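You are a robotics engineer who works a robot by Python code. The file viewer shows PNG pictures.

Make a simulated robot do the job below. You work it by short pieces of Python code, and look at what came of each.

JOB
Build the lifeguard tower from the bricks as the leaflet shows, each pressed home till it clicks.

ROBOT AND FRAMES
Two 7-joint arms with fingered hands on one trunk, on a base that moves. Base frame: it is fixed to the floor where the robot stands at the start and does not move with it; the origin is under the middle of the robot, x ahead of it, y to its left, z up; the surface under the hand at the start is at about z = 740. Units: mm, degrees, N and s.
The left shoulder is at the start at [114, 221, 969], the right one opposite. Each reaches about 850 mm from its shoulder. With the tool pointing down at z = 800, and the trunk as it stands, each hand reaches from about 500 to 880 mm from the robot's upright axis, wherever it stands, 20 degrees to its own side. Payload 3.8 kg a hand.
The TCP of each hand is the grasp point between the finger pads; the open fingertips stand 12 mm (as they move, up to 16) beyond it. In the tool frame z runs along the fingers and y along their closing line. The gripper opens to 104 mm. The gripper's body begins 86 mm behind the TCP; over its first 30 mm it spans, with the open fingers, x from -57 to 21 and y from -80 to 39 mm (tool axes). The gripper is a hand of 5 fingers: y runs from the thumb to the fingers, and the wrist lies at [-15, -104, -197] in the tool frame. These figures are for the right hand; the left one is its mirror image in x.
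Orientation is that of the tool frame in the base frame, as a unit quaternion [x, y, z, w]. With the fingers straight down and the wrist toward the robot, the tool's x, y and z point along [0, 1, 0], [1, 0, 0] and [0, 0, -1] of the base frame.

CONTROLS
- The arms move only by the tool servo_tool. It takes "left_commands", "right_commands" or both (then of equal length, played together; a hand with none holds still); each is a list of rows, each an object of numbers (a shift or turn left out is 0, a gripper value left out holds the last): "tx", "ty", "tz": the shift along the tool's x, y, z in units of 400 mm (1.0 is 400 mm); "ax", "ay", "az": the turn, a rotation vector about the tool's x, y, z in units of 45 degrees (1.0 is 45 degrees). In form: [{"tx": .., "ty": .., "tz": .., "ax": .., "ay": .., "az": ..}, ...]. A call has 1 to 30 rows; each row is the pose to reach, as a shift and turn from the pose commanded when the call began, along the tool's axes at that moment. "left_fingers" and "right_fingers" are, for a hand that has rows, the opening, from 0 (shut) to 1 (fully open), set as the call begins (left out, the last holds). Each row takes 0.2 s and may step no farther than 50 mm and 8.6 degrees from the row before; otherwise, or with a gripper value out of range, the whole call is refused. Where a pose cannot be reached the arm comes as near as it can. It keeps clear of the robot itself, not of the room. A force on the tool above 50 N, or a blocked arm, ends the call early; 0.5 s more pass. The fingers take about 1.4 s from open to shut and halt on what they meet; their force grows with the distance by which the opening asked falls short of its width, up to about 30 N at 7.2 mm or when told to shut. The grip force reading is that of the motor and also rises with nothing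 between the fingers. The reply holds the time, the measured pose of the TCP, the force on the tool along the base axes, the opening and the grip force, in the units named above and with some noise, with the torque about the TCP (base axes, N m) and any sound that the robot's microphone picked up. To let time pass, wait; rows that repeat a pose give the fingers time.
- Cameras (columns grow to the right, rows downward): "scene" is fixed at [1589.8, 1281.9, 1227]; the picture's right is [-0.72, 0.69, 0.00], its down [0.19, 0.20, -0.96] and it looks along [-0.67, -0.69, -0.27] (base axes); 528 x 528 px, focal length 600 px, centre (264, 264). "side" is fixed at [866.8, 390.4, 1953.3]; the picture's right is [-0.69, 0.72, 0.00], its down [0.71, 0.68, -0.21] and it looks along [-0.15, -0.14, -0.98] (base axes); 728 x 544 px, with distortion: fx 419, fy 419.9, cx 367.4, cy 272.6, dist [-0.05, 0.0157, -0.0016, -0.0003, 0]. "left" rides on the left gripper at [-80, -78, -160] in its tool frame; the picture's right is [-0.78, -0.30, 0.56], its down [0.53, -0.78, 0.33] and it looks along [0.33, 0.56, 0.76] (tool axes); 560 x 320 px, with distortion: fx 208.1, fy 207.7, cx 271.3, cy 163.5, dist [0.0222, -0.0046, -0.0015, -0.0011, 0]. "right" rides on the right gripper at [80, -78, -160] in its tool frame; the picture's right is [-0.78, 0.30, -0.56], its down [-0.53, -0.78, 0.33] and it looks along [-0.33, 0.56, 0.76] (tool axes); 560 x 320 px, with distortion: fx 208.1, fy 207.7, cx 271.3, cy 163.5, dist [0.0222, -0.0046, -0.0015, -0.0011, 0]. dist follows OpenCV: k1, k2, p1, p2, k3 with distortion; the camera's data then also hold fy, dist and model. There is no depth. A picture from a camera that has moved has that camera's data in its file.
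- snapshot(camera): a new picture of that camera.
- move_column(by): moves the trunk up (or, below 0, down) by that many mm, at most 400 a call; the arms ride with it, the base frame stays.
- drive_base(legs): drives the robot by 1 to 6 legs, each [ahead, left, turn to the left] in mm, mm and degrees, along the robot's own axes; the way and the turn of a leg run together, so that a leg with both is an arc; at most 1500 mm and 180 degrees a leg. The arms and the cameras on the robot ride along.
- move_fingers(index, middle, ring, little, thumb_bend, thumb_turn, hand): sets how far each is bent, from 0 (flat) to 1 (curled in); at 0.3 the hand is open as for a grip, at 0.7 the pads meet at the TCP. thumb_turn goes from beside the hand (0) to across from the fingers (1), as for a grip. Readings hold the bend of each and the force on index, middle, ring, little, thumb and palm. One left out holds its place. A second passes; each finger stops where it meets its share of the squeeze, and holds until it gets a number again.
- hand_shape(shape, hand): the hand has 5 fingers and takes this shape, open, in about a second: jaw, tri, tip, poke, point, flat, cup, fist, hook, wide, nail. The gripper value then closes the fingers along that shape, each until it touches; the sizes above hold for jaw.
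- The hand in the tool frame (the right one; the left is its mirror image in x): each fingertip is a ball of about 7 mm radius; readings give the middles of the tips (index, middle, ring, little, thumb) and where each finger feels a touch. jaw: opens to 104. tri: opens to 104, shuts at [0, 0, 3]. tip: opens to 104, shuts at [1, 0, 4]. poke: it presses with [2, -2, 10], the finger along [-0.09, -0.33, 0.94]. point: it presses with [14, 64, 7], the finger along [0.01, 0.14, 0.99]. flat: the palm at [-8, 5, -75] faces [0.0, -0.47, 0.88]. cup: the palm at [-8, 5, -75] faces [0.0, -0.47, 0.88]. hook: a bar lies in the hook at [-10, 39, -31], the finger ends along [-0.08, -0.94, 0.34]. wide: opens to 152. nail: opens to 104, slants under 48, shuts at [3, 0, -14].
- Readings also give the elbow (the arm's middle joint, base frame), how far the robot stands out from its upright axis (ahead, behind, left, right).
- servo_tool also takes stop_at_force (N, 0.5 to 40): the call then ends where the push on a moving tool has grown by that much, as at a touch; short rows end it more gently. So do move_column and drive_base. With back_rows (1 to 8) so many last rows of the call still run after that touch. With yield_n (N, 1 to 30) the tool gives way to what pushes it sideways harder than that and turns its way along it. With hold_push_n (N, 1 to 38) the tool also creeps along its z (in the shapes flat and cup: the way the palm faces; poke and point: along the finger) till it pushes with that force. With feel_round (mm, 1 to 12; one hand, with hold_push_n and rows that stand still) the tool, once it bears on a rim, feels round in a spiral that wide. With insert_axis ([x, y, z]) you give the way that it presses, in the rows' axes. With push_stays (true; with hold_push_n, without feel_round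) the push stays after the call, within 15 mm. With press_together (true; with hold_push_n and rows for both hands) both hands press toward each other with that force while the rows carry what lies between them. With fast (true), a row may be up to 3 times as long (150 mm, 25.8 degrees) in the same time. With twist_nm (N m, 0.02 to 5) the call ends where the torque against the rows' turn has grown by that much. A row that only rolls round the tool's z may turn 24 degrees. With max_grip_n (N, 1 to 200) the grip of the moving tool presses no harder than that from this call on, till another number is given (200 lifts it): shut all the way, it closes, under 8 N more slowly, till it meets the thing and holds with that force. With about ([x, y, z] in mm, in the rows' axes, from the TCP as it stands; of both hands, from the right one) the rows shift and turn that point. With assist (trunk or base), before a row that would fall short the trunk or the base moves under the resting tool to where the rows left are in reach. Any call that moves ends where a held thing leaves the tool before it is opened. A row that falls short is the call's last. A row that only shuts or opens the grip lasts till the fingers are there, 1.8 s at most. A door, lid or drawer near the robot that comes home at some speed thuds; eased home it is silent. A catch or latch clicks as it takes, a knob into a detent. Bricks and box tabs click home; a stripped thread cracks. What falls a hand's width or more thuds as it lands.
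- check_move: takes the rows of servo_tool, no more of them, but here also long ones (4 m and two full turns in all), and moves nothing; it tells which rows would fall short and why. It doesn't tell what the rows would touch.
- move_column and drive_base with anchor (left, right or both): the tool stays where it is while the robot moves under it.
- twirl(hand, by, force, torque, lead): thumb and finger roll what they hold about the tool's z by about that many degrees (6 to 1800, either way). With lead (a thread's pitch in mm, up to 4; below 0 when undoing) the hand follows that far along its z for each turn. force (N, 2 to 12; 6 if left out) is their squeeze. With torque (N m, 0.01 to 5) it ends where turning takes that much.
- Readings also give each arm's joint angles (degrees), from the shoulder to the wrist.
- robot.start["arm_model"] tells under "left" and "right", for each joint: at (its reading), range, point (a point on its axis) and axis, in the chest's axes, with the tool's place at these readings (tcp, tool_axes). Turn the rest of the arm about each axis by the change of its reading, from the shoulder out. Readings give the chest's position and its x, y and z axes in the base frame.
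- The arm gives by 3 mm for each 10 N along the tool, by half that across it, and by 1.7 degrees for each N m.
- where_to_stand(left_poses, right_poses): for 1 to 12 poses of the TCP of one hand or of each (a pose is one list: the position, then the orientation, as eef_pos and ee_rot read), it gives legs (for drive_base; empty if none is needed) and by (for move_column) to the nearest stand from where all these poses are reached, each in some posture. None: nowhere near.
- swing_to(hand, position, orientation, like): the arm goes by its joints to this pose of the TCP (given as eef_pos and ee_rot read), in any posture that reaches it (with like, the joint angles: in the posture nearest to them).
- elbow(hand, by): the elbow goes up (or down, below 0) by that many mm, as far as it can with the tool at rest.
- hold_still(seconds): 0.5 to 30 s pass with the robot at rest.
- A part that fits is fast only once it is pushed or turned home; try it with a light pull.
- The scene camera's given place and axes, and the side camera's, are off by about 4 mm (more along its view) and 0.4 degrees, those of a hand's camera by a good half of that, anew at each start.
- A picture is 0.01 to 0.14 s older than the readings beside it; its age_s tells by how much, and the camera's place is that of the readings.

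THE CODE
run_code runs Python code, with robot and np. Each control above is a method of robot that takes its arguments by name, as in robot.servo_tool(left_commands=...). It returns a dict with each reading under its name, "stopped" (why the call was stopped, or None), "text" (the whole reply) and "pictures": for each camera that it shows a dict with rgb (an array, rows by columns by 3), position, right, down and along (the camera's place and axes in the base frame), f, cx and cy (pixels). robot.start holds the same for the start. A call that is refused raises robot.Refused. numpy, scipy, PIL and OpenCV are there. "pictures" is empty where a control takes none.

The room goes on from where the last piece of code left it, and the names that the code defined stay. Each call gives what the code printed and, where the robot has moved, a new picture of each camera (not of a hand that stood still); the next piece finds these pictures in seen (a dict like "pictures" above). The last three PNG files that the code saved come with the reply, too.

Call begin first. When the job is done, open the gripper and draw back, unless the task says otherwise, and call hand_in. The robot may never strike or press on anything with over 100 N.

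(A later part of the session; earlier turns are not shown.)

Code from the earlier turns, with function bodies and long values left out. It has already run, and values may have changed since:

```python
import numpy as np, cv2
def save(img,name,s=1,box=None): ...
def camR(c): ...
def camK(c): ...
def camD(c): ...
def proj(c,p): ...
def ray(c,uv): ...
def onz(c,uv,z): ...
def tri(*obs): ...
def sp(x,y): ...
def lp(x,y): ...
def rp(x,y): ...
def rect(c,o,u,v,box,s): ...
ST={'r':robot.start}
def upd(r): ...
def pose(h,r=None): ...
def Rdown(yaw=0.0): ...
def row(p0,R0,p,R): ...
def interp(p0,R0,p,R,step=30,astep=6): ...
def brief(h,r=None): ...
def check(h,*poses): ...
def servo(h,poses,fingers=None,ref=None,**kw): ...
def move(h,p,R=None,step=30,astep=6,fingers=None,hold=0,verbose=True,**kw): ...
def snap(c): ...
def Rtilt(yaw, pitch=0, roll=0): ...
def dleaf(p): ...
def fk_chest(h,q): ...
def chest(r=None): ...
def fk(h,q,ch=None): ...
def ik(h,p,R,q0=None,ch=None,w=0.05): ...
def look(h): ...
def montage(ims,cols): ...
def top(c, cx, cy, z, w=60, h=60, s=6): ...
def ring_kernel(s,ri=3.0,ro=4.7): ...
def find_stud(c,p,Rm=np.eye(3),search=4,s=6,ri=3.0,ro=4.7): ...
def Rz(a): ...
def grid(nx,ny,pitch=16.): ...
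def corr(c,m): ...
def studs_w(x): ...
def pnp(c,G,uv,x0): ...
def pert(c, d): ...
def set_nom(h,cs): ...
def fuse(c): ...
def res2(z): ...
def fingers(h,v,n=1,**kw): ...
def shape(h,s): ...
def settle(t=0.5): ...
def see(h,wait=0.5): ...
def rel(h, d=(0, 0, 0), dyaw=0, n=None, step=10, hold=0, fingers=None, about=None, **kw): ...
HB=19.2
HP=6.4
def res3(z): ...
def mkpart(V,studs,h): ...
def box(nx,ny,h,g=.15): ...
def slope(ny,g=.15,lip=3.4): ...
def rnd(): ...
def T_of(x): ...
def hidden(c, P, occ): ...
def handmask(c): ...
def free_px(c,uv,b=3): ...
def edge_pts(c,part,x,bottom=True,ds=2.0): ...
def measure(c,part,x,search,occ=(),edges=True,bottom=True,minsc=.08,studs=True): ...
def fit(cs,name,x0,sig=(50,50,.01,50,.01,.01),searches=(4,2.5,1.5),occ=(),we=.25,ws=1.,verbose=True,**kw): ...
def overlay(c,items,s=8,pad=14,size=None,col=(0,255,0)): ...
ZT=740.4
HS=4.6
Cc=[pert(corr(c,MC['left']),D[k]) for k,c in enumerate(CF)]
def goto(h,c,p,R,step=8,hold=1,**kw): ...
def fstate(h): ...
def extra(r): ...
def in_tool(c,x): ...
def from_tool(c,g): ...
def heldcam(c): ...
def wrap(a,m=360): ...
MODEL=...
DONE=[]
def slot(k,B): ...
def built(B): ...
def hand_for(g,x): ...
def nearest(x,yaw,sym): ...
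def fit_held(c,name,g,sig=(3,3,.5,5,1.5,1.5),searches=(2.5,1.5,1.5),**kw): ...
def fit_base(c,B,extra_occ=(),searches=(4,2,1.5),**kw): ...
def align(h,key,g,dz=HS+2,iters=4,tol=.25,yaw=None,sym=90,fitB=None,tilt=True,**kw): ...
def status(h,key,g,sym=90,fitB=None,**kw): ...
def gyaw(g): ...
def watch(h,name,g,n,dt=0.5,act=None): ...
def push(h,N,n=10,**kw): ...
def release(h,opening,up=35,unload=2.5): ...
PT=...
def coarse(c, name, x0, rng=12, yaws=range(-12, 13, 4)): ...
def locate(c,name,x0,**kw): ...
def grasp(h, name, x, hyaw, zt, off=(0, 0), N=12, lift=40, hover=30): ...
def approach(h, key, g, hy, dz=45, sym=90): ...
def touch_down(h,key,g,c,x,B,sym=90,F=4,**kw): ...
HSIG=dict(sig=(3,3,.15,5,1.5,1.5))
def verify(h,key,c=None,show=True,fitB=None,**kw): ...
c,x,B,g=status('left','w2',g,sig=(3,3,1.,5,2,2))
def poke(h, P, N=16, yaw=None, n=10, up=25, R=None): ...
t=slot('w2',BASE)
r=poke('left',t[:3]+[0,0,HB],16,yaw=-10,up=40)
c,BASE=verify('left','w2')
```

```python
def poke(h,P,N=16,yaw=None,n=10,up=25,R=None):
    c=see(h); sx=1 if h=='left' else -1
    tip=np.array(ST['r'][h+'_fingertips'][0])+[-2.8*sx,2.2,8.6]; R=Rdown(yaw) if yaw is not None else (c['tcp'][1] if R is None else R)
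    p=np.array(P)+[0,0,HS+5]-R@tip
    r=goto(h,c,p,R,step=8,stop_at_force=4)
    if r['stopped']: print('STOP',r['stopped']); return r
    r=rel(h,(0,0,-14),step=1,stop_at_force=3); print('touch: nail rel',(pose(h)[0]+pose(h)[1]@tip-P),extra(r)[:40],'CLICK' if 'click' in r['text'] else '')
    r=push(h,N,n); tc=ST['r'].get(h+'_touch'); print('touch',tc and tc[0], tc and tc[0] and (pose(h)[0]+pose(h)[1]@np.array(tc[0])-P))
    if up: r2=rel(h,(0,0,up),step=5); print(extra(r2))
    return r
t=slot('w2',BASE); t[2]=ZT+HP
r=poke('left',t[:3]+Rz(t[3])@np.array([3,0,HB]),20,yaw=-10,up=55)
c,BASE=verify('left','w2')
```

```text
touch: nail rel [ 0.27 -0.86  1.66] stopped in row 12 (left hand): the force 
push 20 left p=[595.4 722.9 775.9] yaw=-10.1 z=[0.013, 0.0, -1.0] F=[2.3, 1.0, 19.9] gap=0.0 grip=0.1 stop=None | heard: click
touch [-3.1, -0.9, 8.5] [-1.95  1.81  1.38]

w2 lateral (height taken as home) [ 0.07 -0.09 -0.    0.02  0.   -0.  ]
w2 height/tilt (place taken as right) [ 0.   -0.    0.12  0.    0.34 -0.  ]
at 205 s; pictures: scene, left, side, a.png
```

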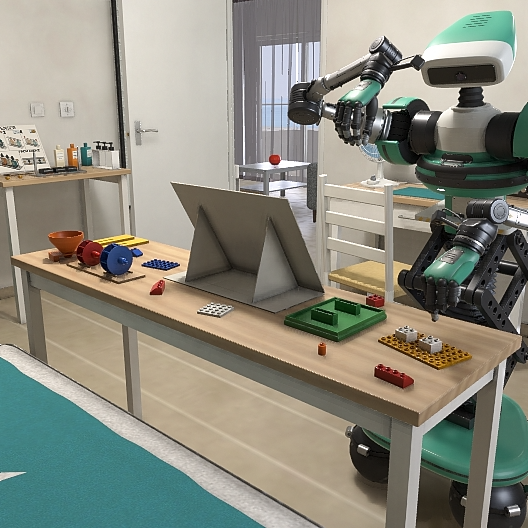

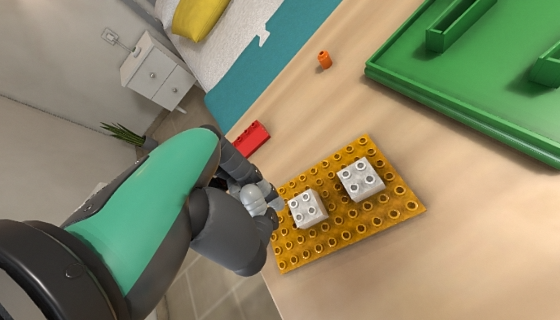

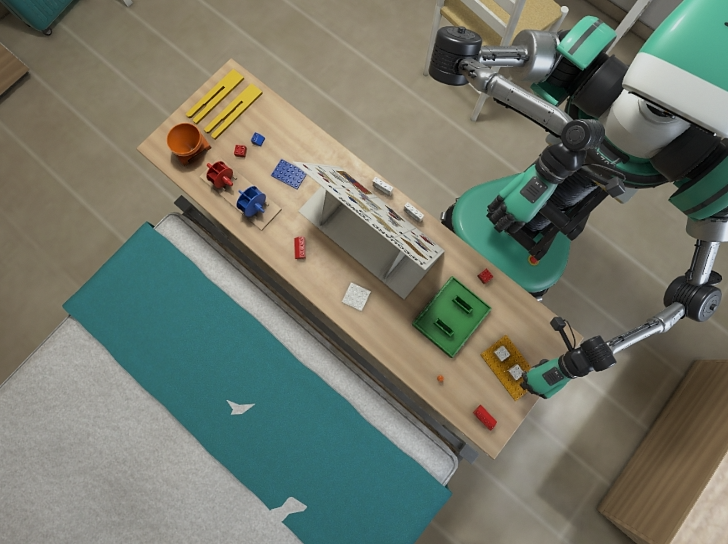

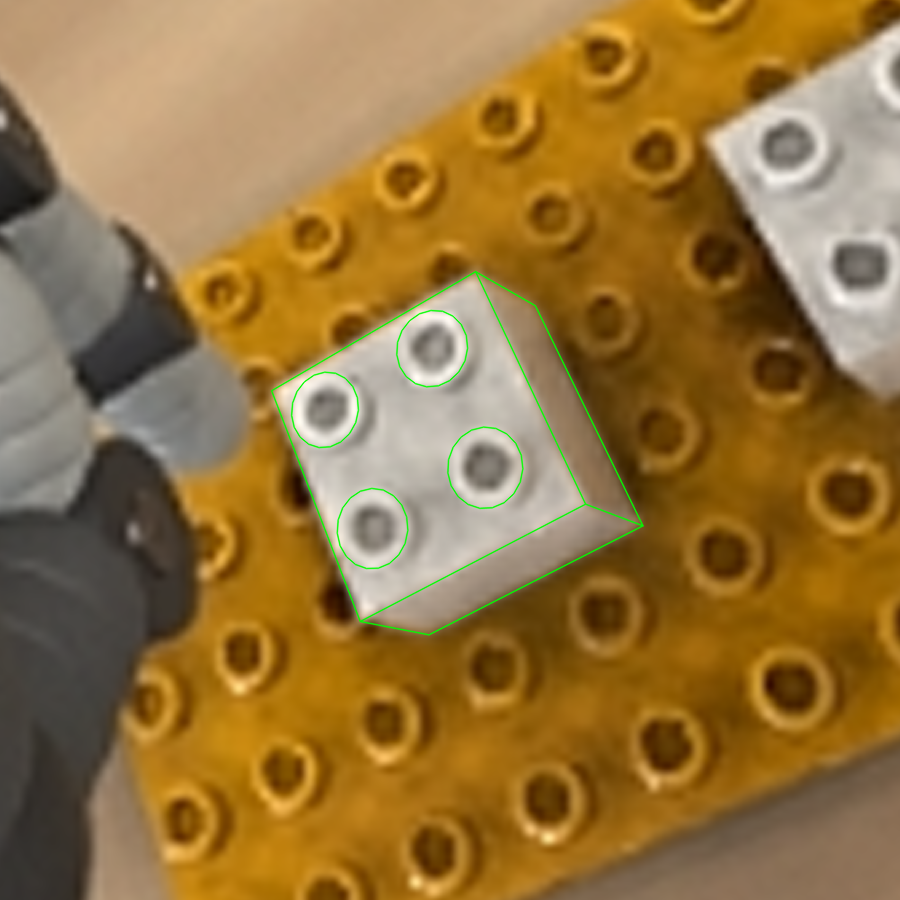

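```python
S=seen['side']
print(onz(S,(477,121),0),onz(S,(425,74),0),onz(S,(517,2),850))
def rxy(): return np.array(ST['r']['robot x, y, heading'],float)
def carry(h='left',z=1070):
    b=rxy(); p,R=pose(h)
    if p[2]<900: move(h,[p[0],p[1],900],R,verbose=False,stop_at_force=8) if p[2]<850 else None
    s_=1 if h=='left' else -1
    return move(h,np.r_[b[:2],0]+Rz(b[2])@np.array([420,s_*290,z]),Rdown(b[2]))
def drive(x,y,hd=0):
    b=rxy(); d=Rz(-b[2])@np.array([x-b[0],y-b[1],0]); t=hd-b[2]
    if abs(t)>2: legs=[[float(d[0]),float(d[1]),0],[0,0,float(t)]]
    else: legs=[[float(d[0]),float(d[1]),float(t)]]
    r=upd(robot.drive_base(legs=legs)); print('at',rxy(),r['stopped'],extra(r)); return r
carry(); shape('left','tip'); fingers('left',0.5)
print(ST['r']['left_joint angles'],ST['r']['stands out'])
drive(50,-430)
```

```text
[-407.75  -42.36    0.  ] [-427.52 -425.07   -0.  ] [-268.72  -37.12  850.  ]
left p=[ 419.   761.6 1071.6] yaw=0.2 z=[0.0, -0.003, -1.0] F=[-0.2, 0.4, 0.3] gap=0.0 grip=0.0 stop=None
[46.7, 71.8, -4.0, 132.5, 74.3, -99.6, 42.0] [505.0, 333.0, 575.0, 445.0]
at [  50.9 -434.2    0.1] None
at 219 s; pictures: scene, right, left, side
```

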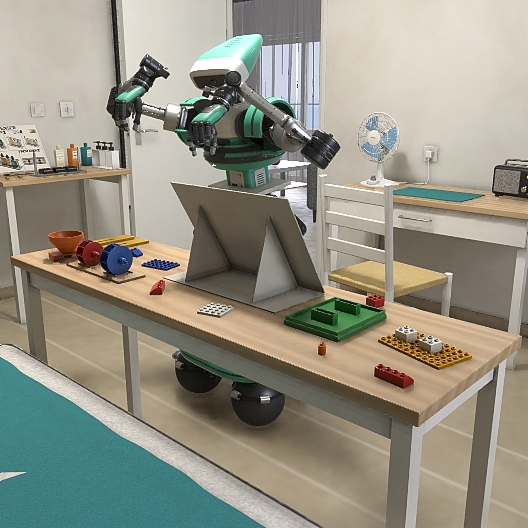

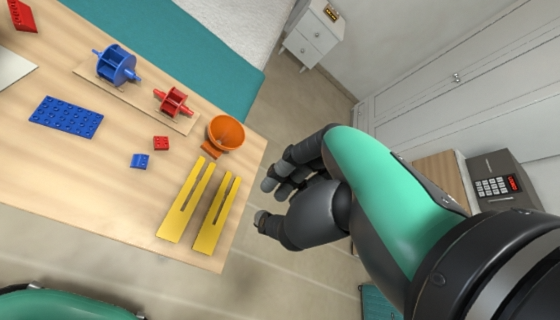

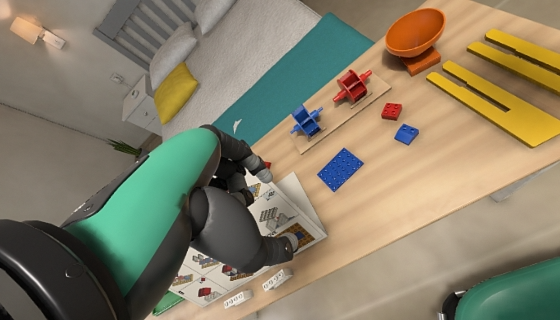

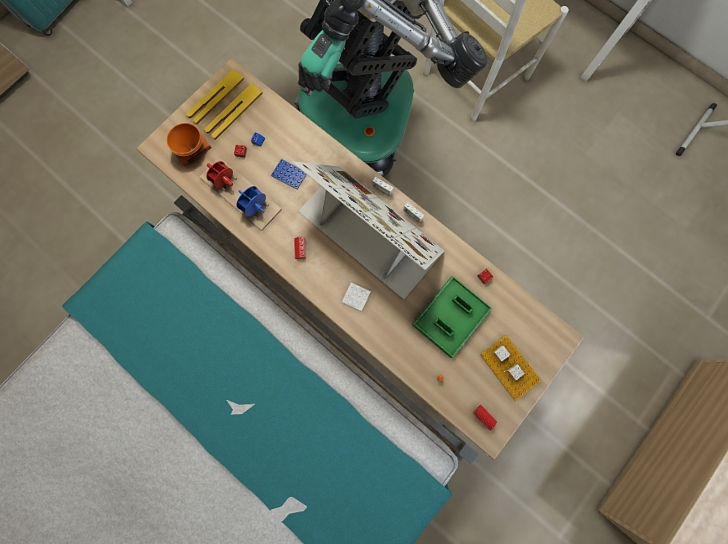

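```python
move('left',[540,-260,1000],Rdown(0))
move('left',[620,-250,840],Rdown(0),hold=1)
c1=see('left'); print(ST['r']['left_elbow'],ST['r']['left_joint angles'])
move('left',[650,-290,820],Rdown(-35),hold=1)
c2=see('left'); print(ST['r']['left_elbow'],ST['r']['left_joint angles'])
save(np.hstack([top(c1,645,-338,760,45,70,7),top(c2,645,-338,760,45,70,7)]),'a.png')
save(c1['rgb'],'b.png',3)
```

```text
left p=[ 538.7 -260.1 1000.1] yaw=-0.1 z=[-0.003, 0.0, -1.0] F=[-0.5, 0.5, 0.1] gap=51.3 grip=0.0 stop=None
left p=[ 620.3 -250.2  840.2] yaw=-0.1 z=[-0.001, -0.001, -1.0] F=[-0.2, 0.0, 0.4] gap=51.3 grip=0.0 stop=None
[270.3, -26.6, 971.8] [50.1, 43.4, -45.0, 106.4, 33.1, -77.5, 44.7]
left p=[ 651.4 -289.2  820.2] yaw=-34.9 z=[0.011, -0.003, -1.0] F=[-0.4, -0.8, 0.1] gap=51.3 grip=0.0 stop=None
[292.6, -42.5, 983.1] [56.1, 39.4, -48.7, 90.7, 56.5, -61.7, 1.9]
at 225 s; pictures: scene, left, side, a.png, b.png
```

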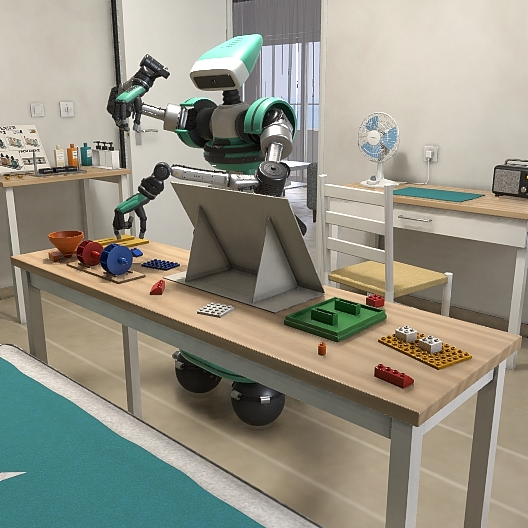

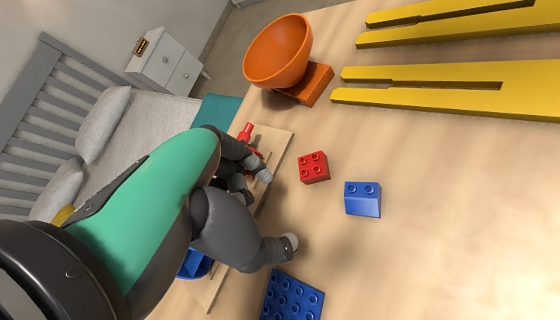

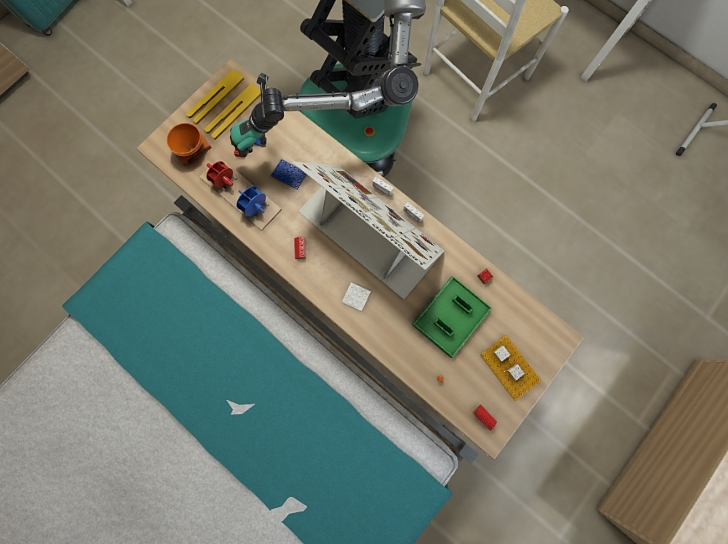

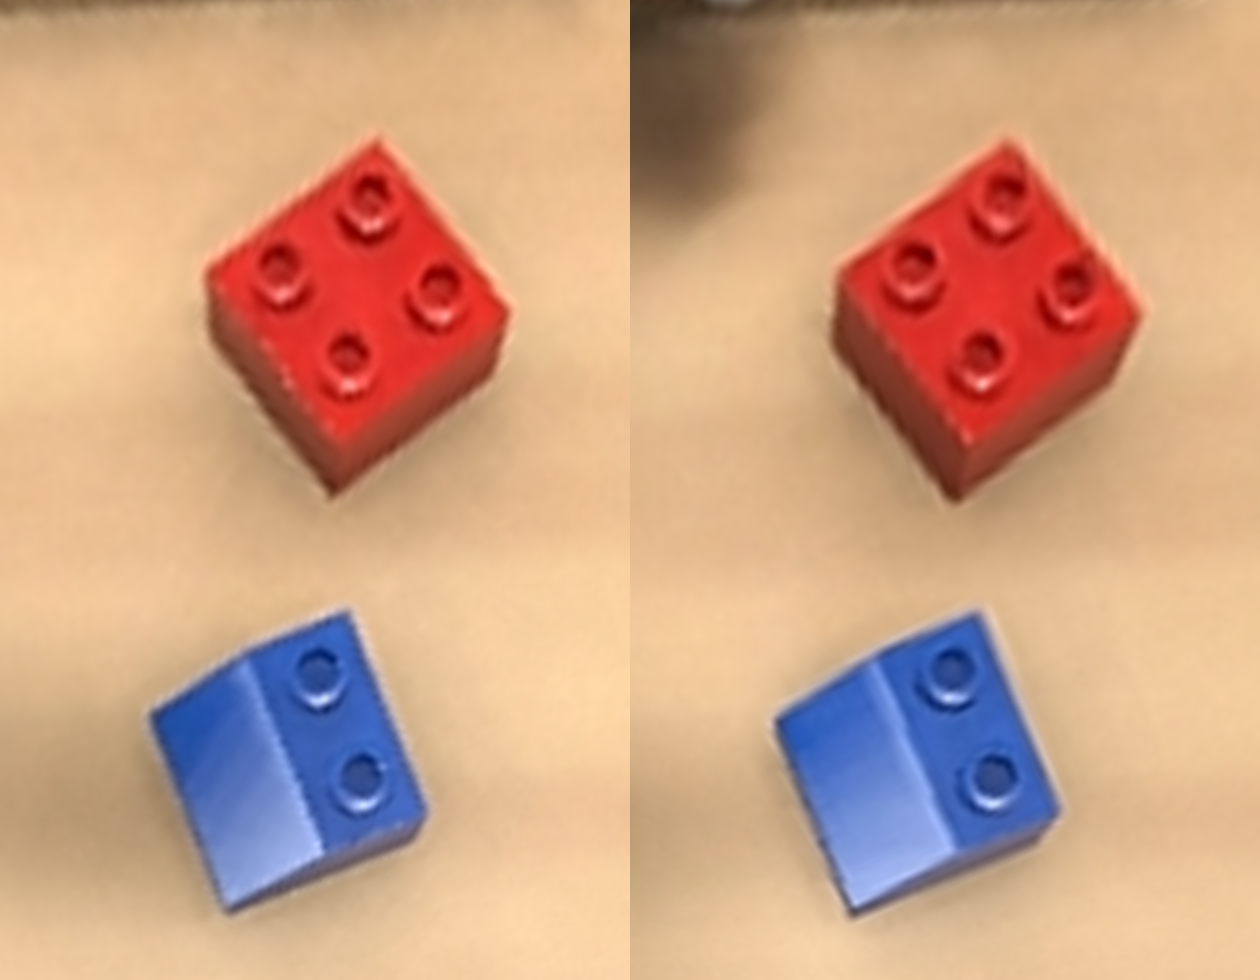

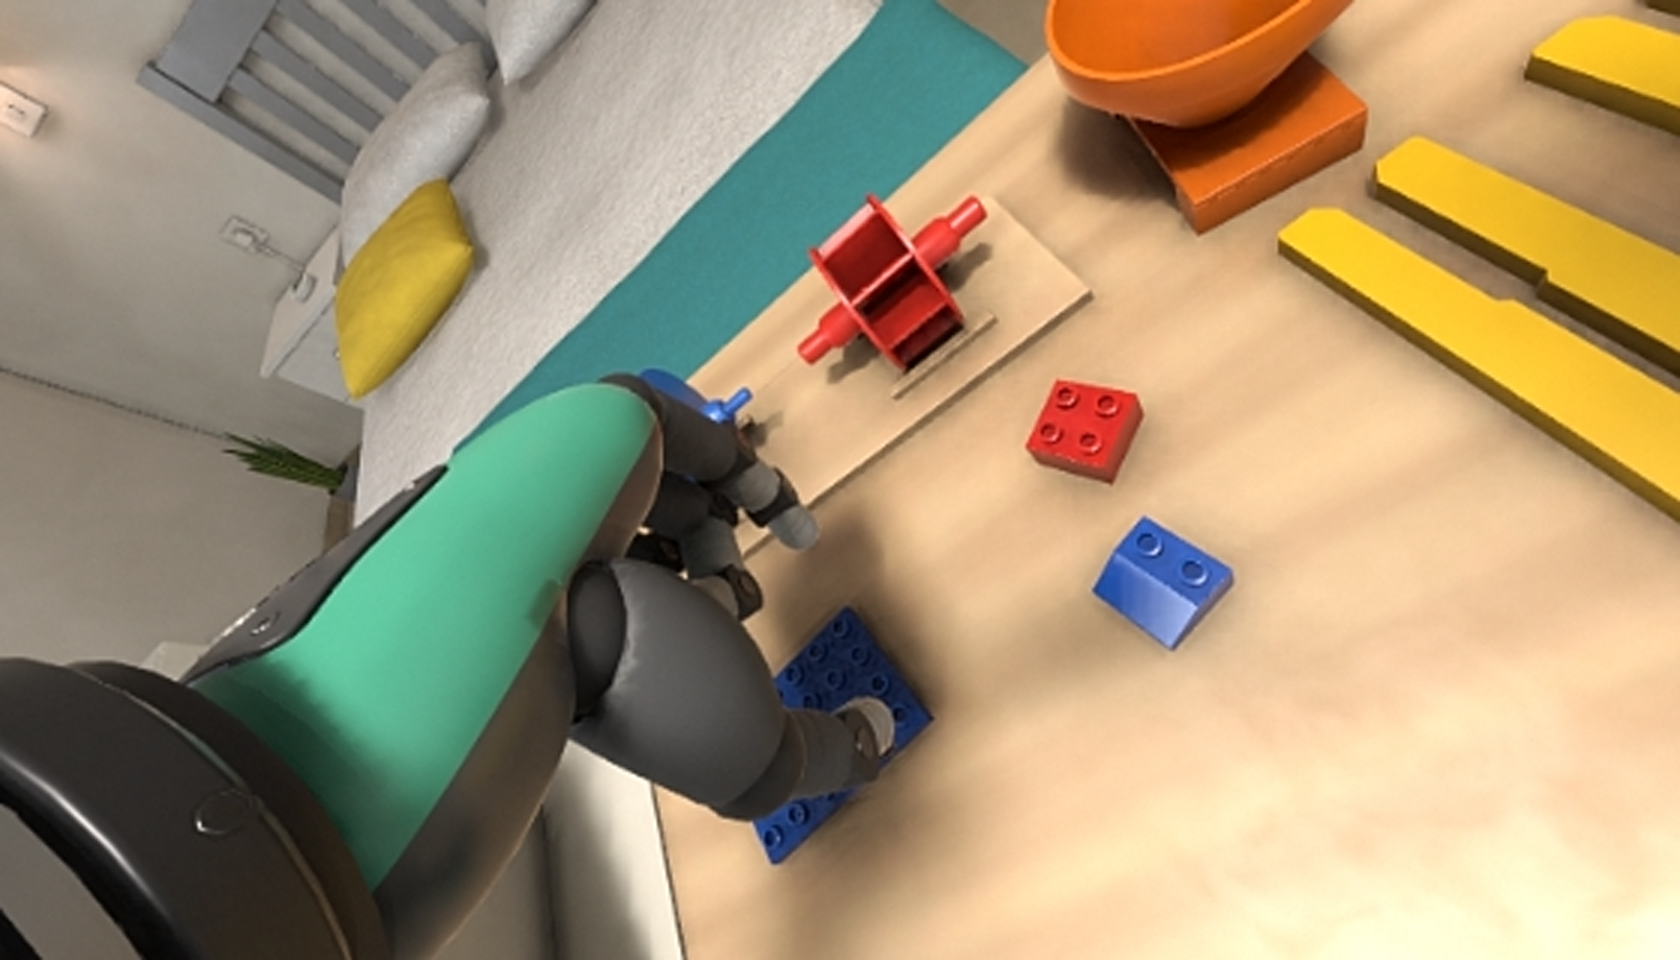

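```python
def grasp(h,name,x,hyaw,zt,off=(0,0),N=12,lift=40,hover=30,**kw):
    def tgt(x,dz): return np.r_[x[:2],x[2]+zt+dz]+Rz(x[3])@np.r_[off,0],Rdown(x[3]+hyaw)
    r=move(h,*tgt(x,hover),step=20,hold=1,verbose=False,stop_at_force=6)
    if r['stopped']: print('STOP',r['stopped']); return None
    c=see(h); x=fit(c,name,x,**kw); r=goto(h,c,*tgt(x,0),step=5,stop_at_force=4)
    if r['stopped']: print('STOP',r['stopped']); return None
    for i in range(4):
        c=see(h); x=fit(heldcam(c),name,x,verbose=False,**kw); p,R=tgt(x,0); d=p-c['tcp'][0]; print(' off',d)
        if (np.linalg.norm(d[:2])<.9 and abs(d[2])<.7) or i==3: break
        goto(h,c,c['tcp'][0]+.6*d,R,stop_at_force=4)
    r=fingers(h,0.0,3,max_grip_n=N); settle(1.0); print(fstate(h),extra(r))
    c=see(h); x=fit(heldcam(c),name,x,sig=(50,50,.2,50,2,2),**kw); g=in_tool(c,x); print('gripped',g[0]); o1=overlay(c,[(name,x)],pad=25,size=700)
    if not lift: save(o1,'a.png'); return g
    r=rel(h,(0,0,lift),step=6); print(extra(r))
    c=see(h); x=fit_held(c,name,g,sig=(3,3,.2,5,3,3),**kw); g=in_tool(c,x); print('lifted',g[0],fstate(h))
    save(np.hstack([o1,overlay(c,[(name,x)],pad=25,size=700)]),'a.png'); return g
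sl=fit([c1,c2],'s22',[607,-334,ZT,112]); r2=locate(c1,'b22',[673,-345,ZT,38]); 
save(np.hstack([overlay(c1,[('s22',sl)],size=700),overlay(c2,[('s22',sl)],size=700)]),'b.png')
move('left',np.r_[sl[:2],820],Rdown(sl[3]-90))
g=grasp('left','s22',sl,-90,17.5,off=(-1.5,0),N=12)
```

```text
s22 [ 607.76 -333.84  740.4   111.32    0.      0.  ] studs [2, 2] edges [108, 104] mad 0.24
b22 [ 673.71 -344.11  740.4    37.04    0.      0.  ] studs [4] edges [103] mad 0.17
left p=[ 608.6 -334.4  820.9] yaw=21.2 z=[-0.003, -0.001, -1.0] F=[-0.4, -0.8, 0.5] gap=51.3 grip=0.1 stop=None
s22 [ 607.79 -333.44  740.4   111.43    0.     -0.  ] studs [2] edges [89] mad 0.25
 off [-0.38  0.46 -0.87]
 off [ 0.24 -0.58 -0.15]
gap 27.2 grip 12.4 ff [11.3, 0.1, 0.0, 0.0, 11.4, 0.0] tips [[-0.3, 18.4, 4.2], [8.7, -3.0, -58.7], [25.3, -4.1, -65.8], [36.7, -4.8, -69.8], [0.2, -21.4, 2.8]] touch [[-0.1, 15.6, 3.9], None, None, None, [0.0, -17.2, 3.0]] F [0.1, 0.4, 0.0] M [0.01, 0.01, -0.01] 
s22 [ 607.6  -331.8   740.44  111.39    3.75   -0.27] studs [2] edges [77] mad 0.41
gripped [ 2.81  0.4  17.62]

s22 [ 608.21 -331.86  780.19  111.48    3.09   -0.82] studs [2] edges [85] mad 0.45
lifted [ 2.36  0.37 17.58] gap 27.2 grip 11.8 ff [11.4, 0.0, 0.0, 0.0, 11.4, 0.0] tips [[-0.3, 18.4, 4.2], [8.7, -3.0, -58.7], [25.3, -4.1, -65.8], [36.7, -4.8, -69.8], [0.2, -21.4, 2.8]] touch [[-0.9, 15.0, 4.0], None, None, None, [0.1, -16.9, 2.6]] F [0.0, 0.2, 0.3] M [0.02, -0.03, 0.0]
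at 240 s; pictures: scene, left, side, b.png, a.png
```

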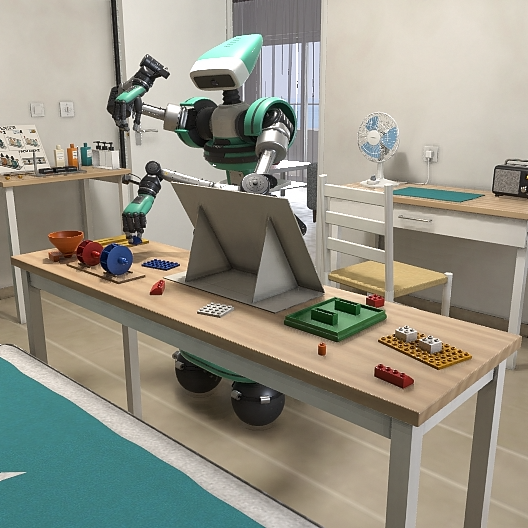

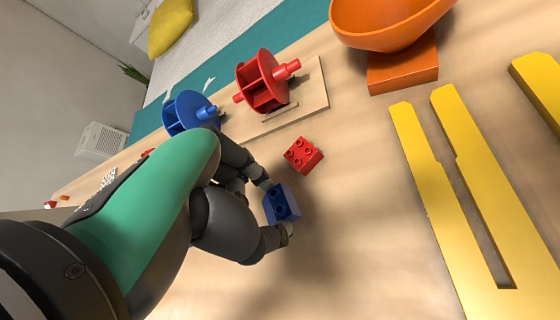

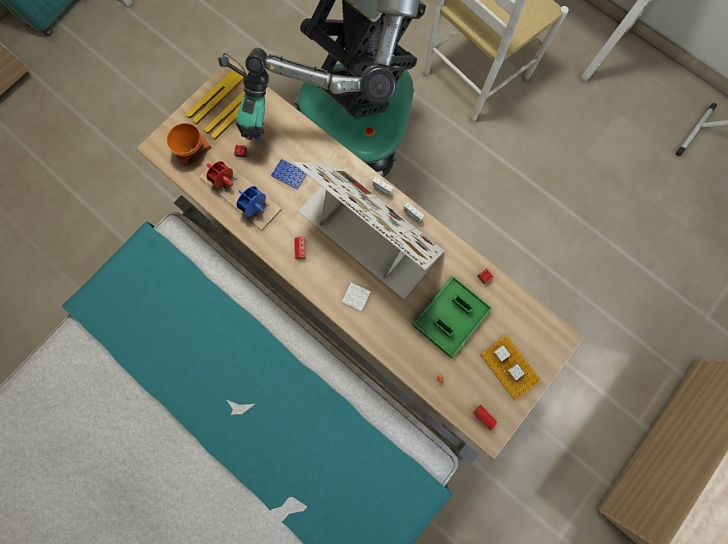

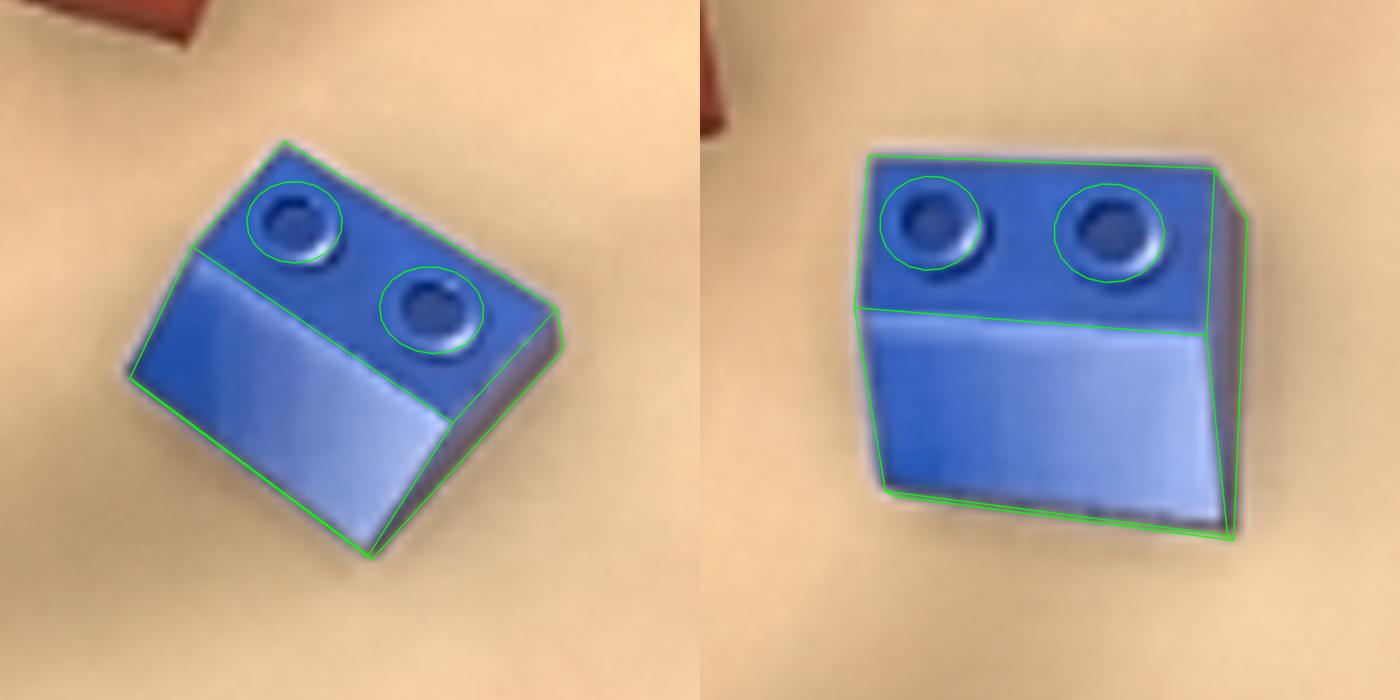

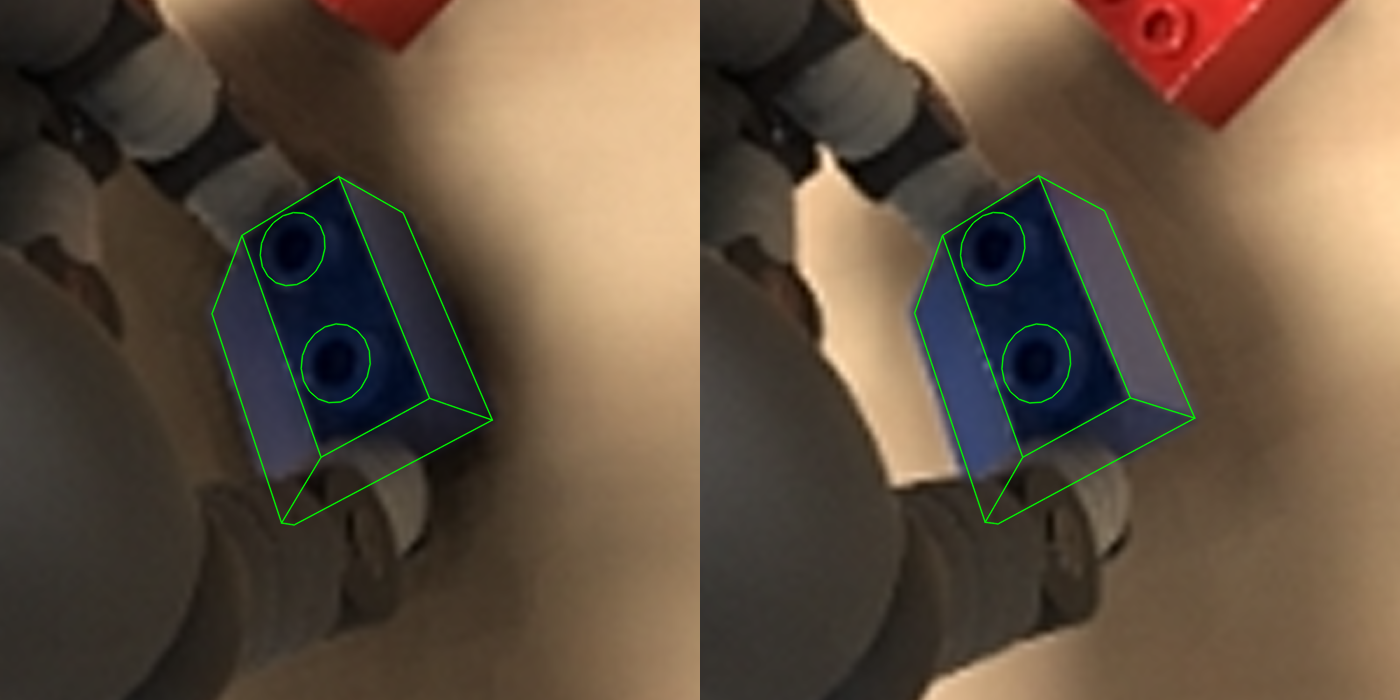

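```python
sL=locate(Cc[6],'s24',[750,735,ZT,175],rng=15,yaws=range(-20,21,4))
c=see('left')
for lip in(3.4,4.2,5,5.8,6.6):
    PT['t']=slope(4,.22,lip); PT['t2']=slope(2,.22,lip); print(lip)
    fit([Cc[i] for i in(4,5,6,7,10)],'t',sL,searches=(2,1.5),we=1)
    x=fit_held(c,'t2',g,sig=(3,3,.2,5,3,3))
PT['t']=slope(4,.22,5)
save(np.vstack([np.hstack([overlay(Cc[i],[('t',sL)],size=750,pad=4) for i in(4,6)]),np.hstack([overlay(Cc[i],[('t',sL)],size=750,pad=4,col=(200,30,30)) for i in(5,7)])]),'a.png')
```

```text
s24 [747.13 735.44 740.4  177.56   0.     0.  ] studs [4] edges [133] mad 0.27
3.4
t [747.42 735.56 740.4  177.46   0.     0.  ] studs [4, 4, 4, 4, 4] edges [125, 127, 126, 136, 157] mad 0.72
t2 [ 608.23 -331.91  780.22  111.43    2.99   -0.85] studs [2] edges [85] mad 0.34
4.2
t [747.45 735.54 740.4  177.47   0.     0.  ] studs [4, 4, 4, 4, 4] edges [121, 122, 125, 119, 157] mad 0.69
t2 [ 608.14 -332.09  780.22  111.47    2.57   -0.69] studs [2] edges [85] mad 0.32
5
t [747.54 735.52 740.4  177.43   0.     0.  ] studs [4, 4, 4, 4, 4] edges [150, 148, 152, 148, 140] mad 1.04
t2 [ 608.06 -332.29  780.2   111.55    2.08   -0.55] studs [2] edges [83] mad 0.31
5.8
t [747.62 735.53 740.4  177.41   0.     0.  ] studs [3, 4, 4, 4, 4] edges [148, 145, 151, 146, 124] mad 1.06
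t2 [ 607.98 -332.53  780.19  111.56    1.52   -0.39] studs [2] edges [83] mad 0.17
6.6
t [747.55 735.52 740.4  177.44   0.     0.  ] studs [3, 4, 4, 4, 4] edges [148, 146, 151, 147, 130] mad 0.64
t2 [ 607.94 -332.77  780.16  111.68    0.94   -0.37] studs [2] edges [84] mad 0.14
at 240 s; pictures: scene, side, a.png
```

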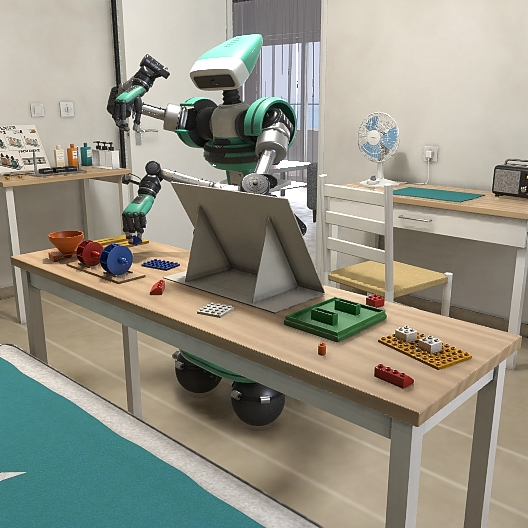

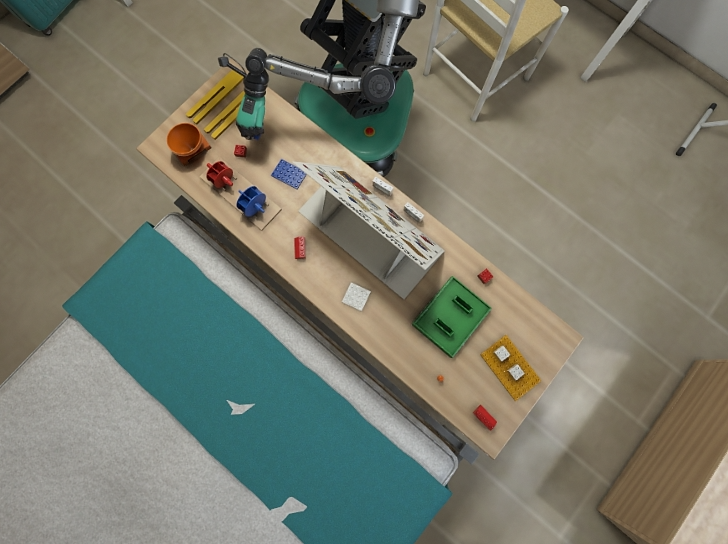

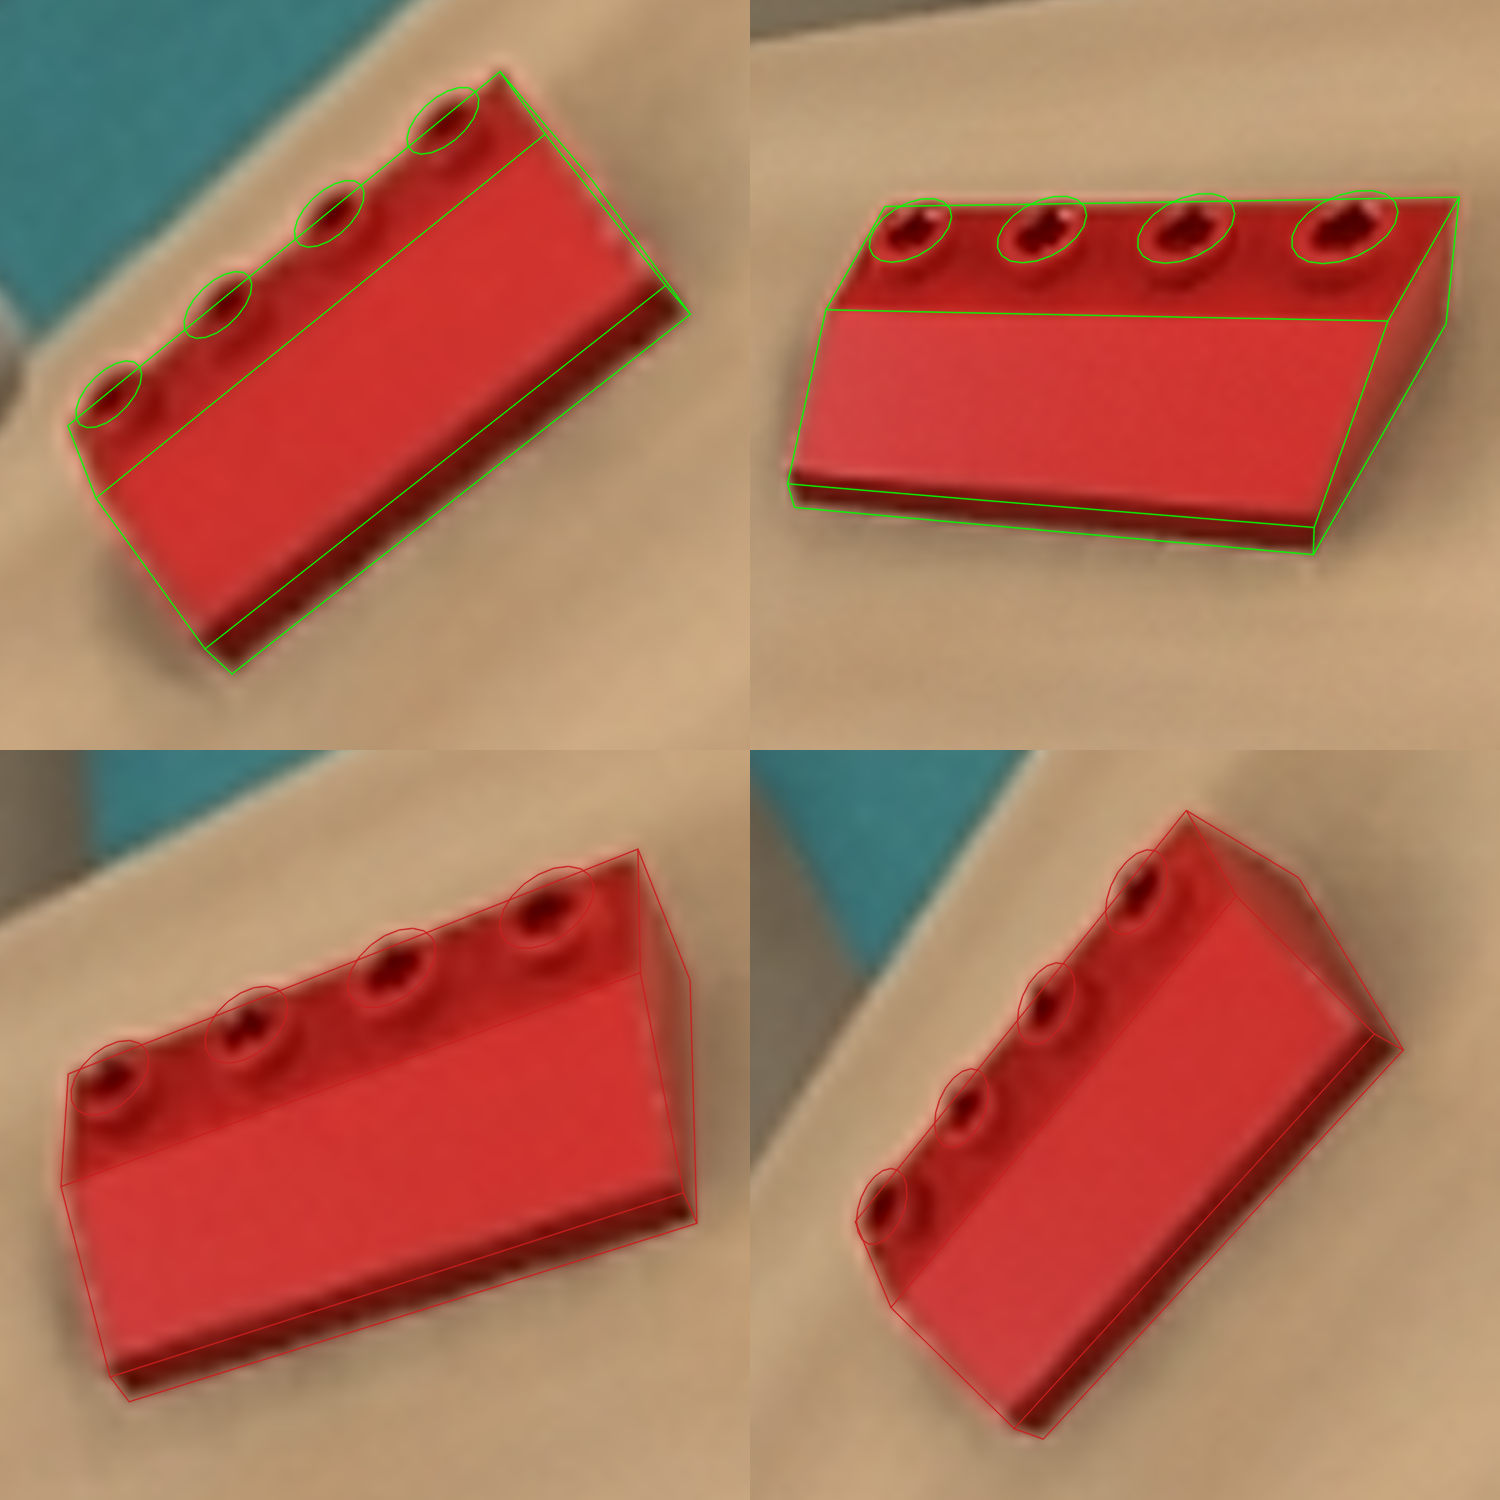

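```python
slope.__defaults__=(.22,7.4); PT['s22']=slope(2); PT['s24']=slope(4)
sL=fit([Cc[i] for i in(4,5,6,7,10)],'s24',sL,searches=(2,1.5),we=1)
x=fit_held(c,'s22',g,sig=(3,3,.2,5,3,3)); g=in_tool(c,x); print(g[0])
rel('left',(0,0,70)); move('left',[540,-270,1000],Rdown(0)); carry()
drive(20,475)
c=see('left'); x=fit_held(c,'s22',g,**HSIG); print(in_tool(c,x)[0],fstate('left'))
```

```text
s24 [747.28 735.49 740.39 177.52   0.    -0.  ] studs [4, 4, 4, 4, 4] edges [150, 149, 153, 148, 156] mad 1.0
s22 [ 607.84 -333.01  780.13  111.71    0.36   -0.19] studs [2] edges [84] mad 0.15
[ 1.43 -0.39 17.63]
left p=[ 539.1 -267.5  997.8] yaw=0.2 z=[-0.003, -0.008, -1.0] F=[0.1, 0.0, -1.1] gap=27.2 grip=11.9 stop=None
left p=[ 471.  -143.7 1071.4] yaw=-0.2 z=[0.0, 0.0, -1.0] F=[-0.4, -0.3, 0.4] gap=27.2 grip=11.3 stop=None
at [ 22.2 473.2   0.2] None 
s22 [ 438.99  765.71 1054.47   90.7    -0.14    0.76] studs [2] edges [83] mad 0.16
[ 0.99 -0.45 17.66] gap 27.4 grip 12.0 ff [11.4, 0.0, 0.0, 0.0, 11.4, 0.1] tips [[-0.3, 18.4, 4.2], [8.7, -3.0, -58.7], [25.3, -4.1, -65.8], [36.7, -4.8, -69.8], [-1.0, -22.4, 2.5]] touch [[-0.4, 14.7, 4.5], None, None, None, [-0.9, -16.7, 3.2]] F [-0.2, -0.1, 0.5] M [0.0, 0.0, 0.01]
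at 252 s; pictures: scene, right, left, side
```

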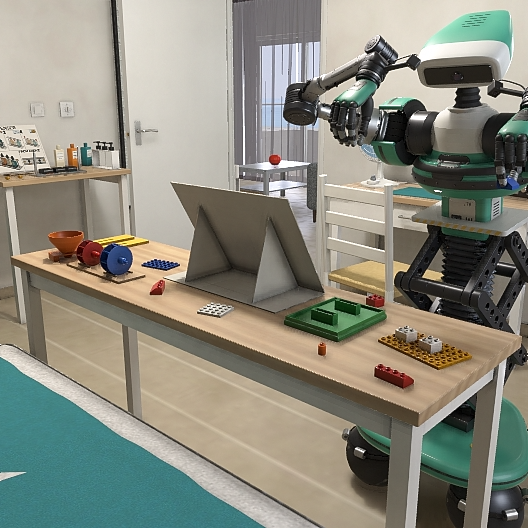

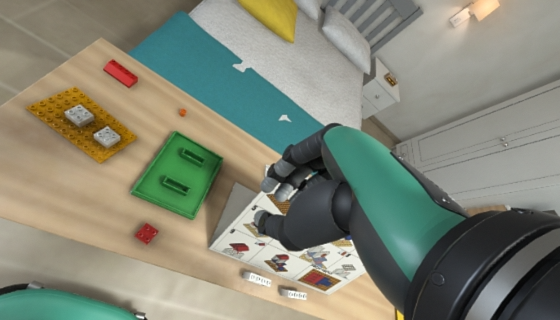

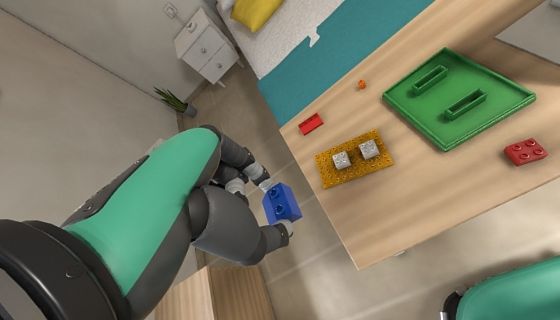

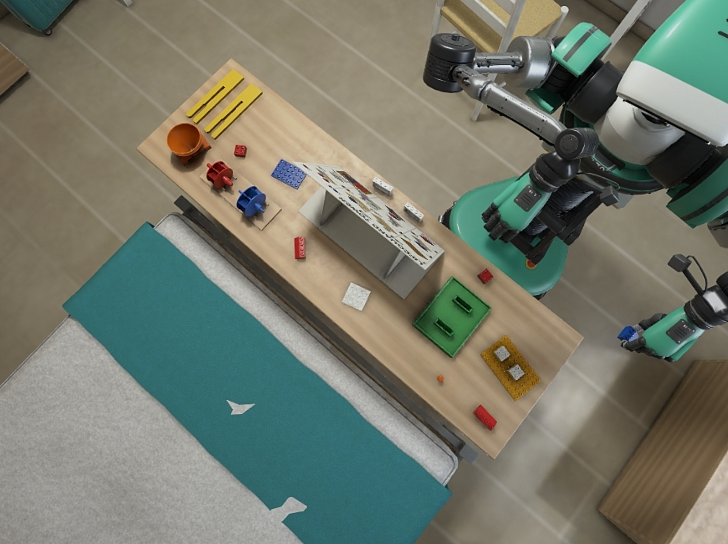

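```python
def align(h,key,g,dz=HS+2,iters=4,tol=.35,sym=90,fitB=None,tilt=True,off=(0,0),gain=.8,**kw):
    name=MODEL[key][0]; B=BASE
    for it in range(iters+1):
        c=see(h); x=fit_held(c,name,g,verbose=False,**kw); g=in_tool(c,x)
        B=(fitB or fit_base)(c,B,[(PT[name],x)],verbose=False)
        tg=nearest(slot(key,B),x[3],sym); tg[:3]+=Rz(B[3])@np.r_[off,0]; e=x-tg; e[3]=wrap(e[3])
        print('err',e,'in tool',g[0],'B',B[:4])
        if (np.hypot(*e[:2])<tol and abs(e[3])<.6 and abs(e[2]-dz)<1 and (not tilt or np.hypot(*e[4:])<1.2)) or it==iters: break
        t2=tg+[0,0,dz,0,0,0]
        if not tilt: t2[4:]=x[4:]
        if np.hypot(*e[:2])<1.5: t2[:2]+=(1-gain)*e[:2]
        p,R=hand_for(g,t2); r=goto(h,c,p,R,stop_at_force=4)
        if r['stopped']: print(r['stopped']); break
    return c,x,B,g
g=in_tool(c,x)
move('left',[560,760,900],Rdown(-10))
approach('left','sl',g,-10,sym=360,dz=40)
c=see('left'); x=fit_held(c,'s22',g,**HSIG); BASE=fit_base(c,BASE,[(PT['s22'],x)],searches=(6,3,1.5))
c,x,B,g=align('left','sl',g,sym=360,dz=9,off=(3,0),tol=1.,**HSIG); BASE=B
c,x,B,g=align('left','sl',g,sym=360,off=(.3,0),**HSIG); BASE=B
save(overlay(c,[('s22',x),('b22',slot('w2',B))],pad=30,size=900),'a.png')
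```

```text
left p=[557.6 759.4 898.9] yaw=-9.8 z=[-0.003, -0.003, -1.0] F=[0.2, -0.3, -0.2] gap=27.4 grip=12.4 stop=None
left p=[603.8 746.9 805.4] yaw=-11.4 z=[0.013, 0.0, -1.0] F=[0.0, -0.4, -0.4] gap=26.9 grip=12.5 stop=None
s22 [603.53 748.25 787.99  78.28  -0.09  -0.49] studs [2] edges [83] mad 0.17
base [593.58 699.85 740.82  79.55  -0.02  -0.03] studs [44] edges [0] mad 0.34
err [ 0.64 -1.69 40.79 -1.22 -0.07 -0.38] in tool [ 1.44 -0.49 17.7 ] B [593.5  699.9  740.92  79.56]
err [-0.23  0.64  9.15 -0.72 -0.5  -0.43] in tool [ 1.11 -0.08 17.69] B [594.85 700.48 740.3   79.51]
err [-0.03 -1.08  8.92  2.82 -0.03 -0.03] in tool [ 0.57 -0.07 17.7 ] B [594.86 699.72 740.45  79.56]
err [ 0.05  0.6   9.62 -1.76 -0.69 -0.  ] in tool [ 0.76 -0.27 17.7 ] B [593.22 699.69 739.99  79.52]
err [ 0.46  0.05  9.24 -1.03  1.1  -0.38] in tool [ 1.31 -0.07 17.73] B [594.05 700.07 740.28  79.47]
err [ 0.9   2.88  9.25 -0.8   1.35 -0.16] in tool [ 1.4  -0.17 17.75] B [594.1  700.06 740.24  79.49]
err [0.4  0.23 6.66 0.81 0.55 0.25] in tool [ 1.49 -0.01 17.78] B [594.7  699.84 741.17  79.55]
err [ 0.18  0.48  5.94  0.26 -0.2  -0.4 ] in tool [ 1.38  0.08 17.8 ] B [593.72 701.23 740.33  79.49]
err [-0.   -0.13  6.52  0.41  0.09  0.26] in tool [ 1.46 -0.03 17.82] B [594.41 698.84 740.02  79.59]
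at 269 s; pictures: scene, left, side, a.png
```

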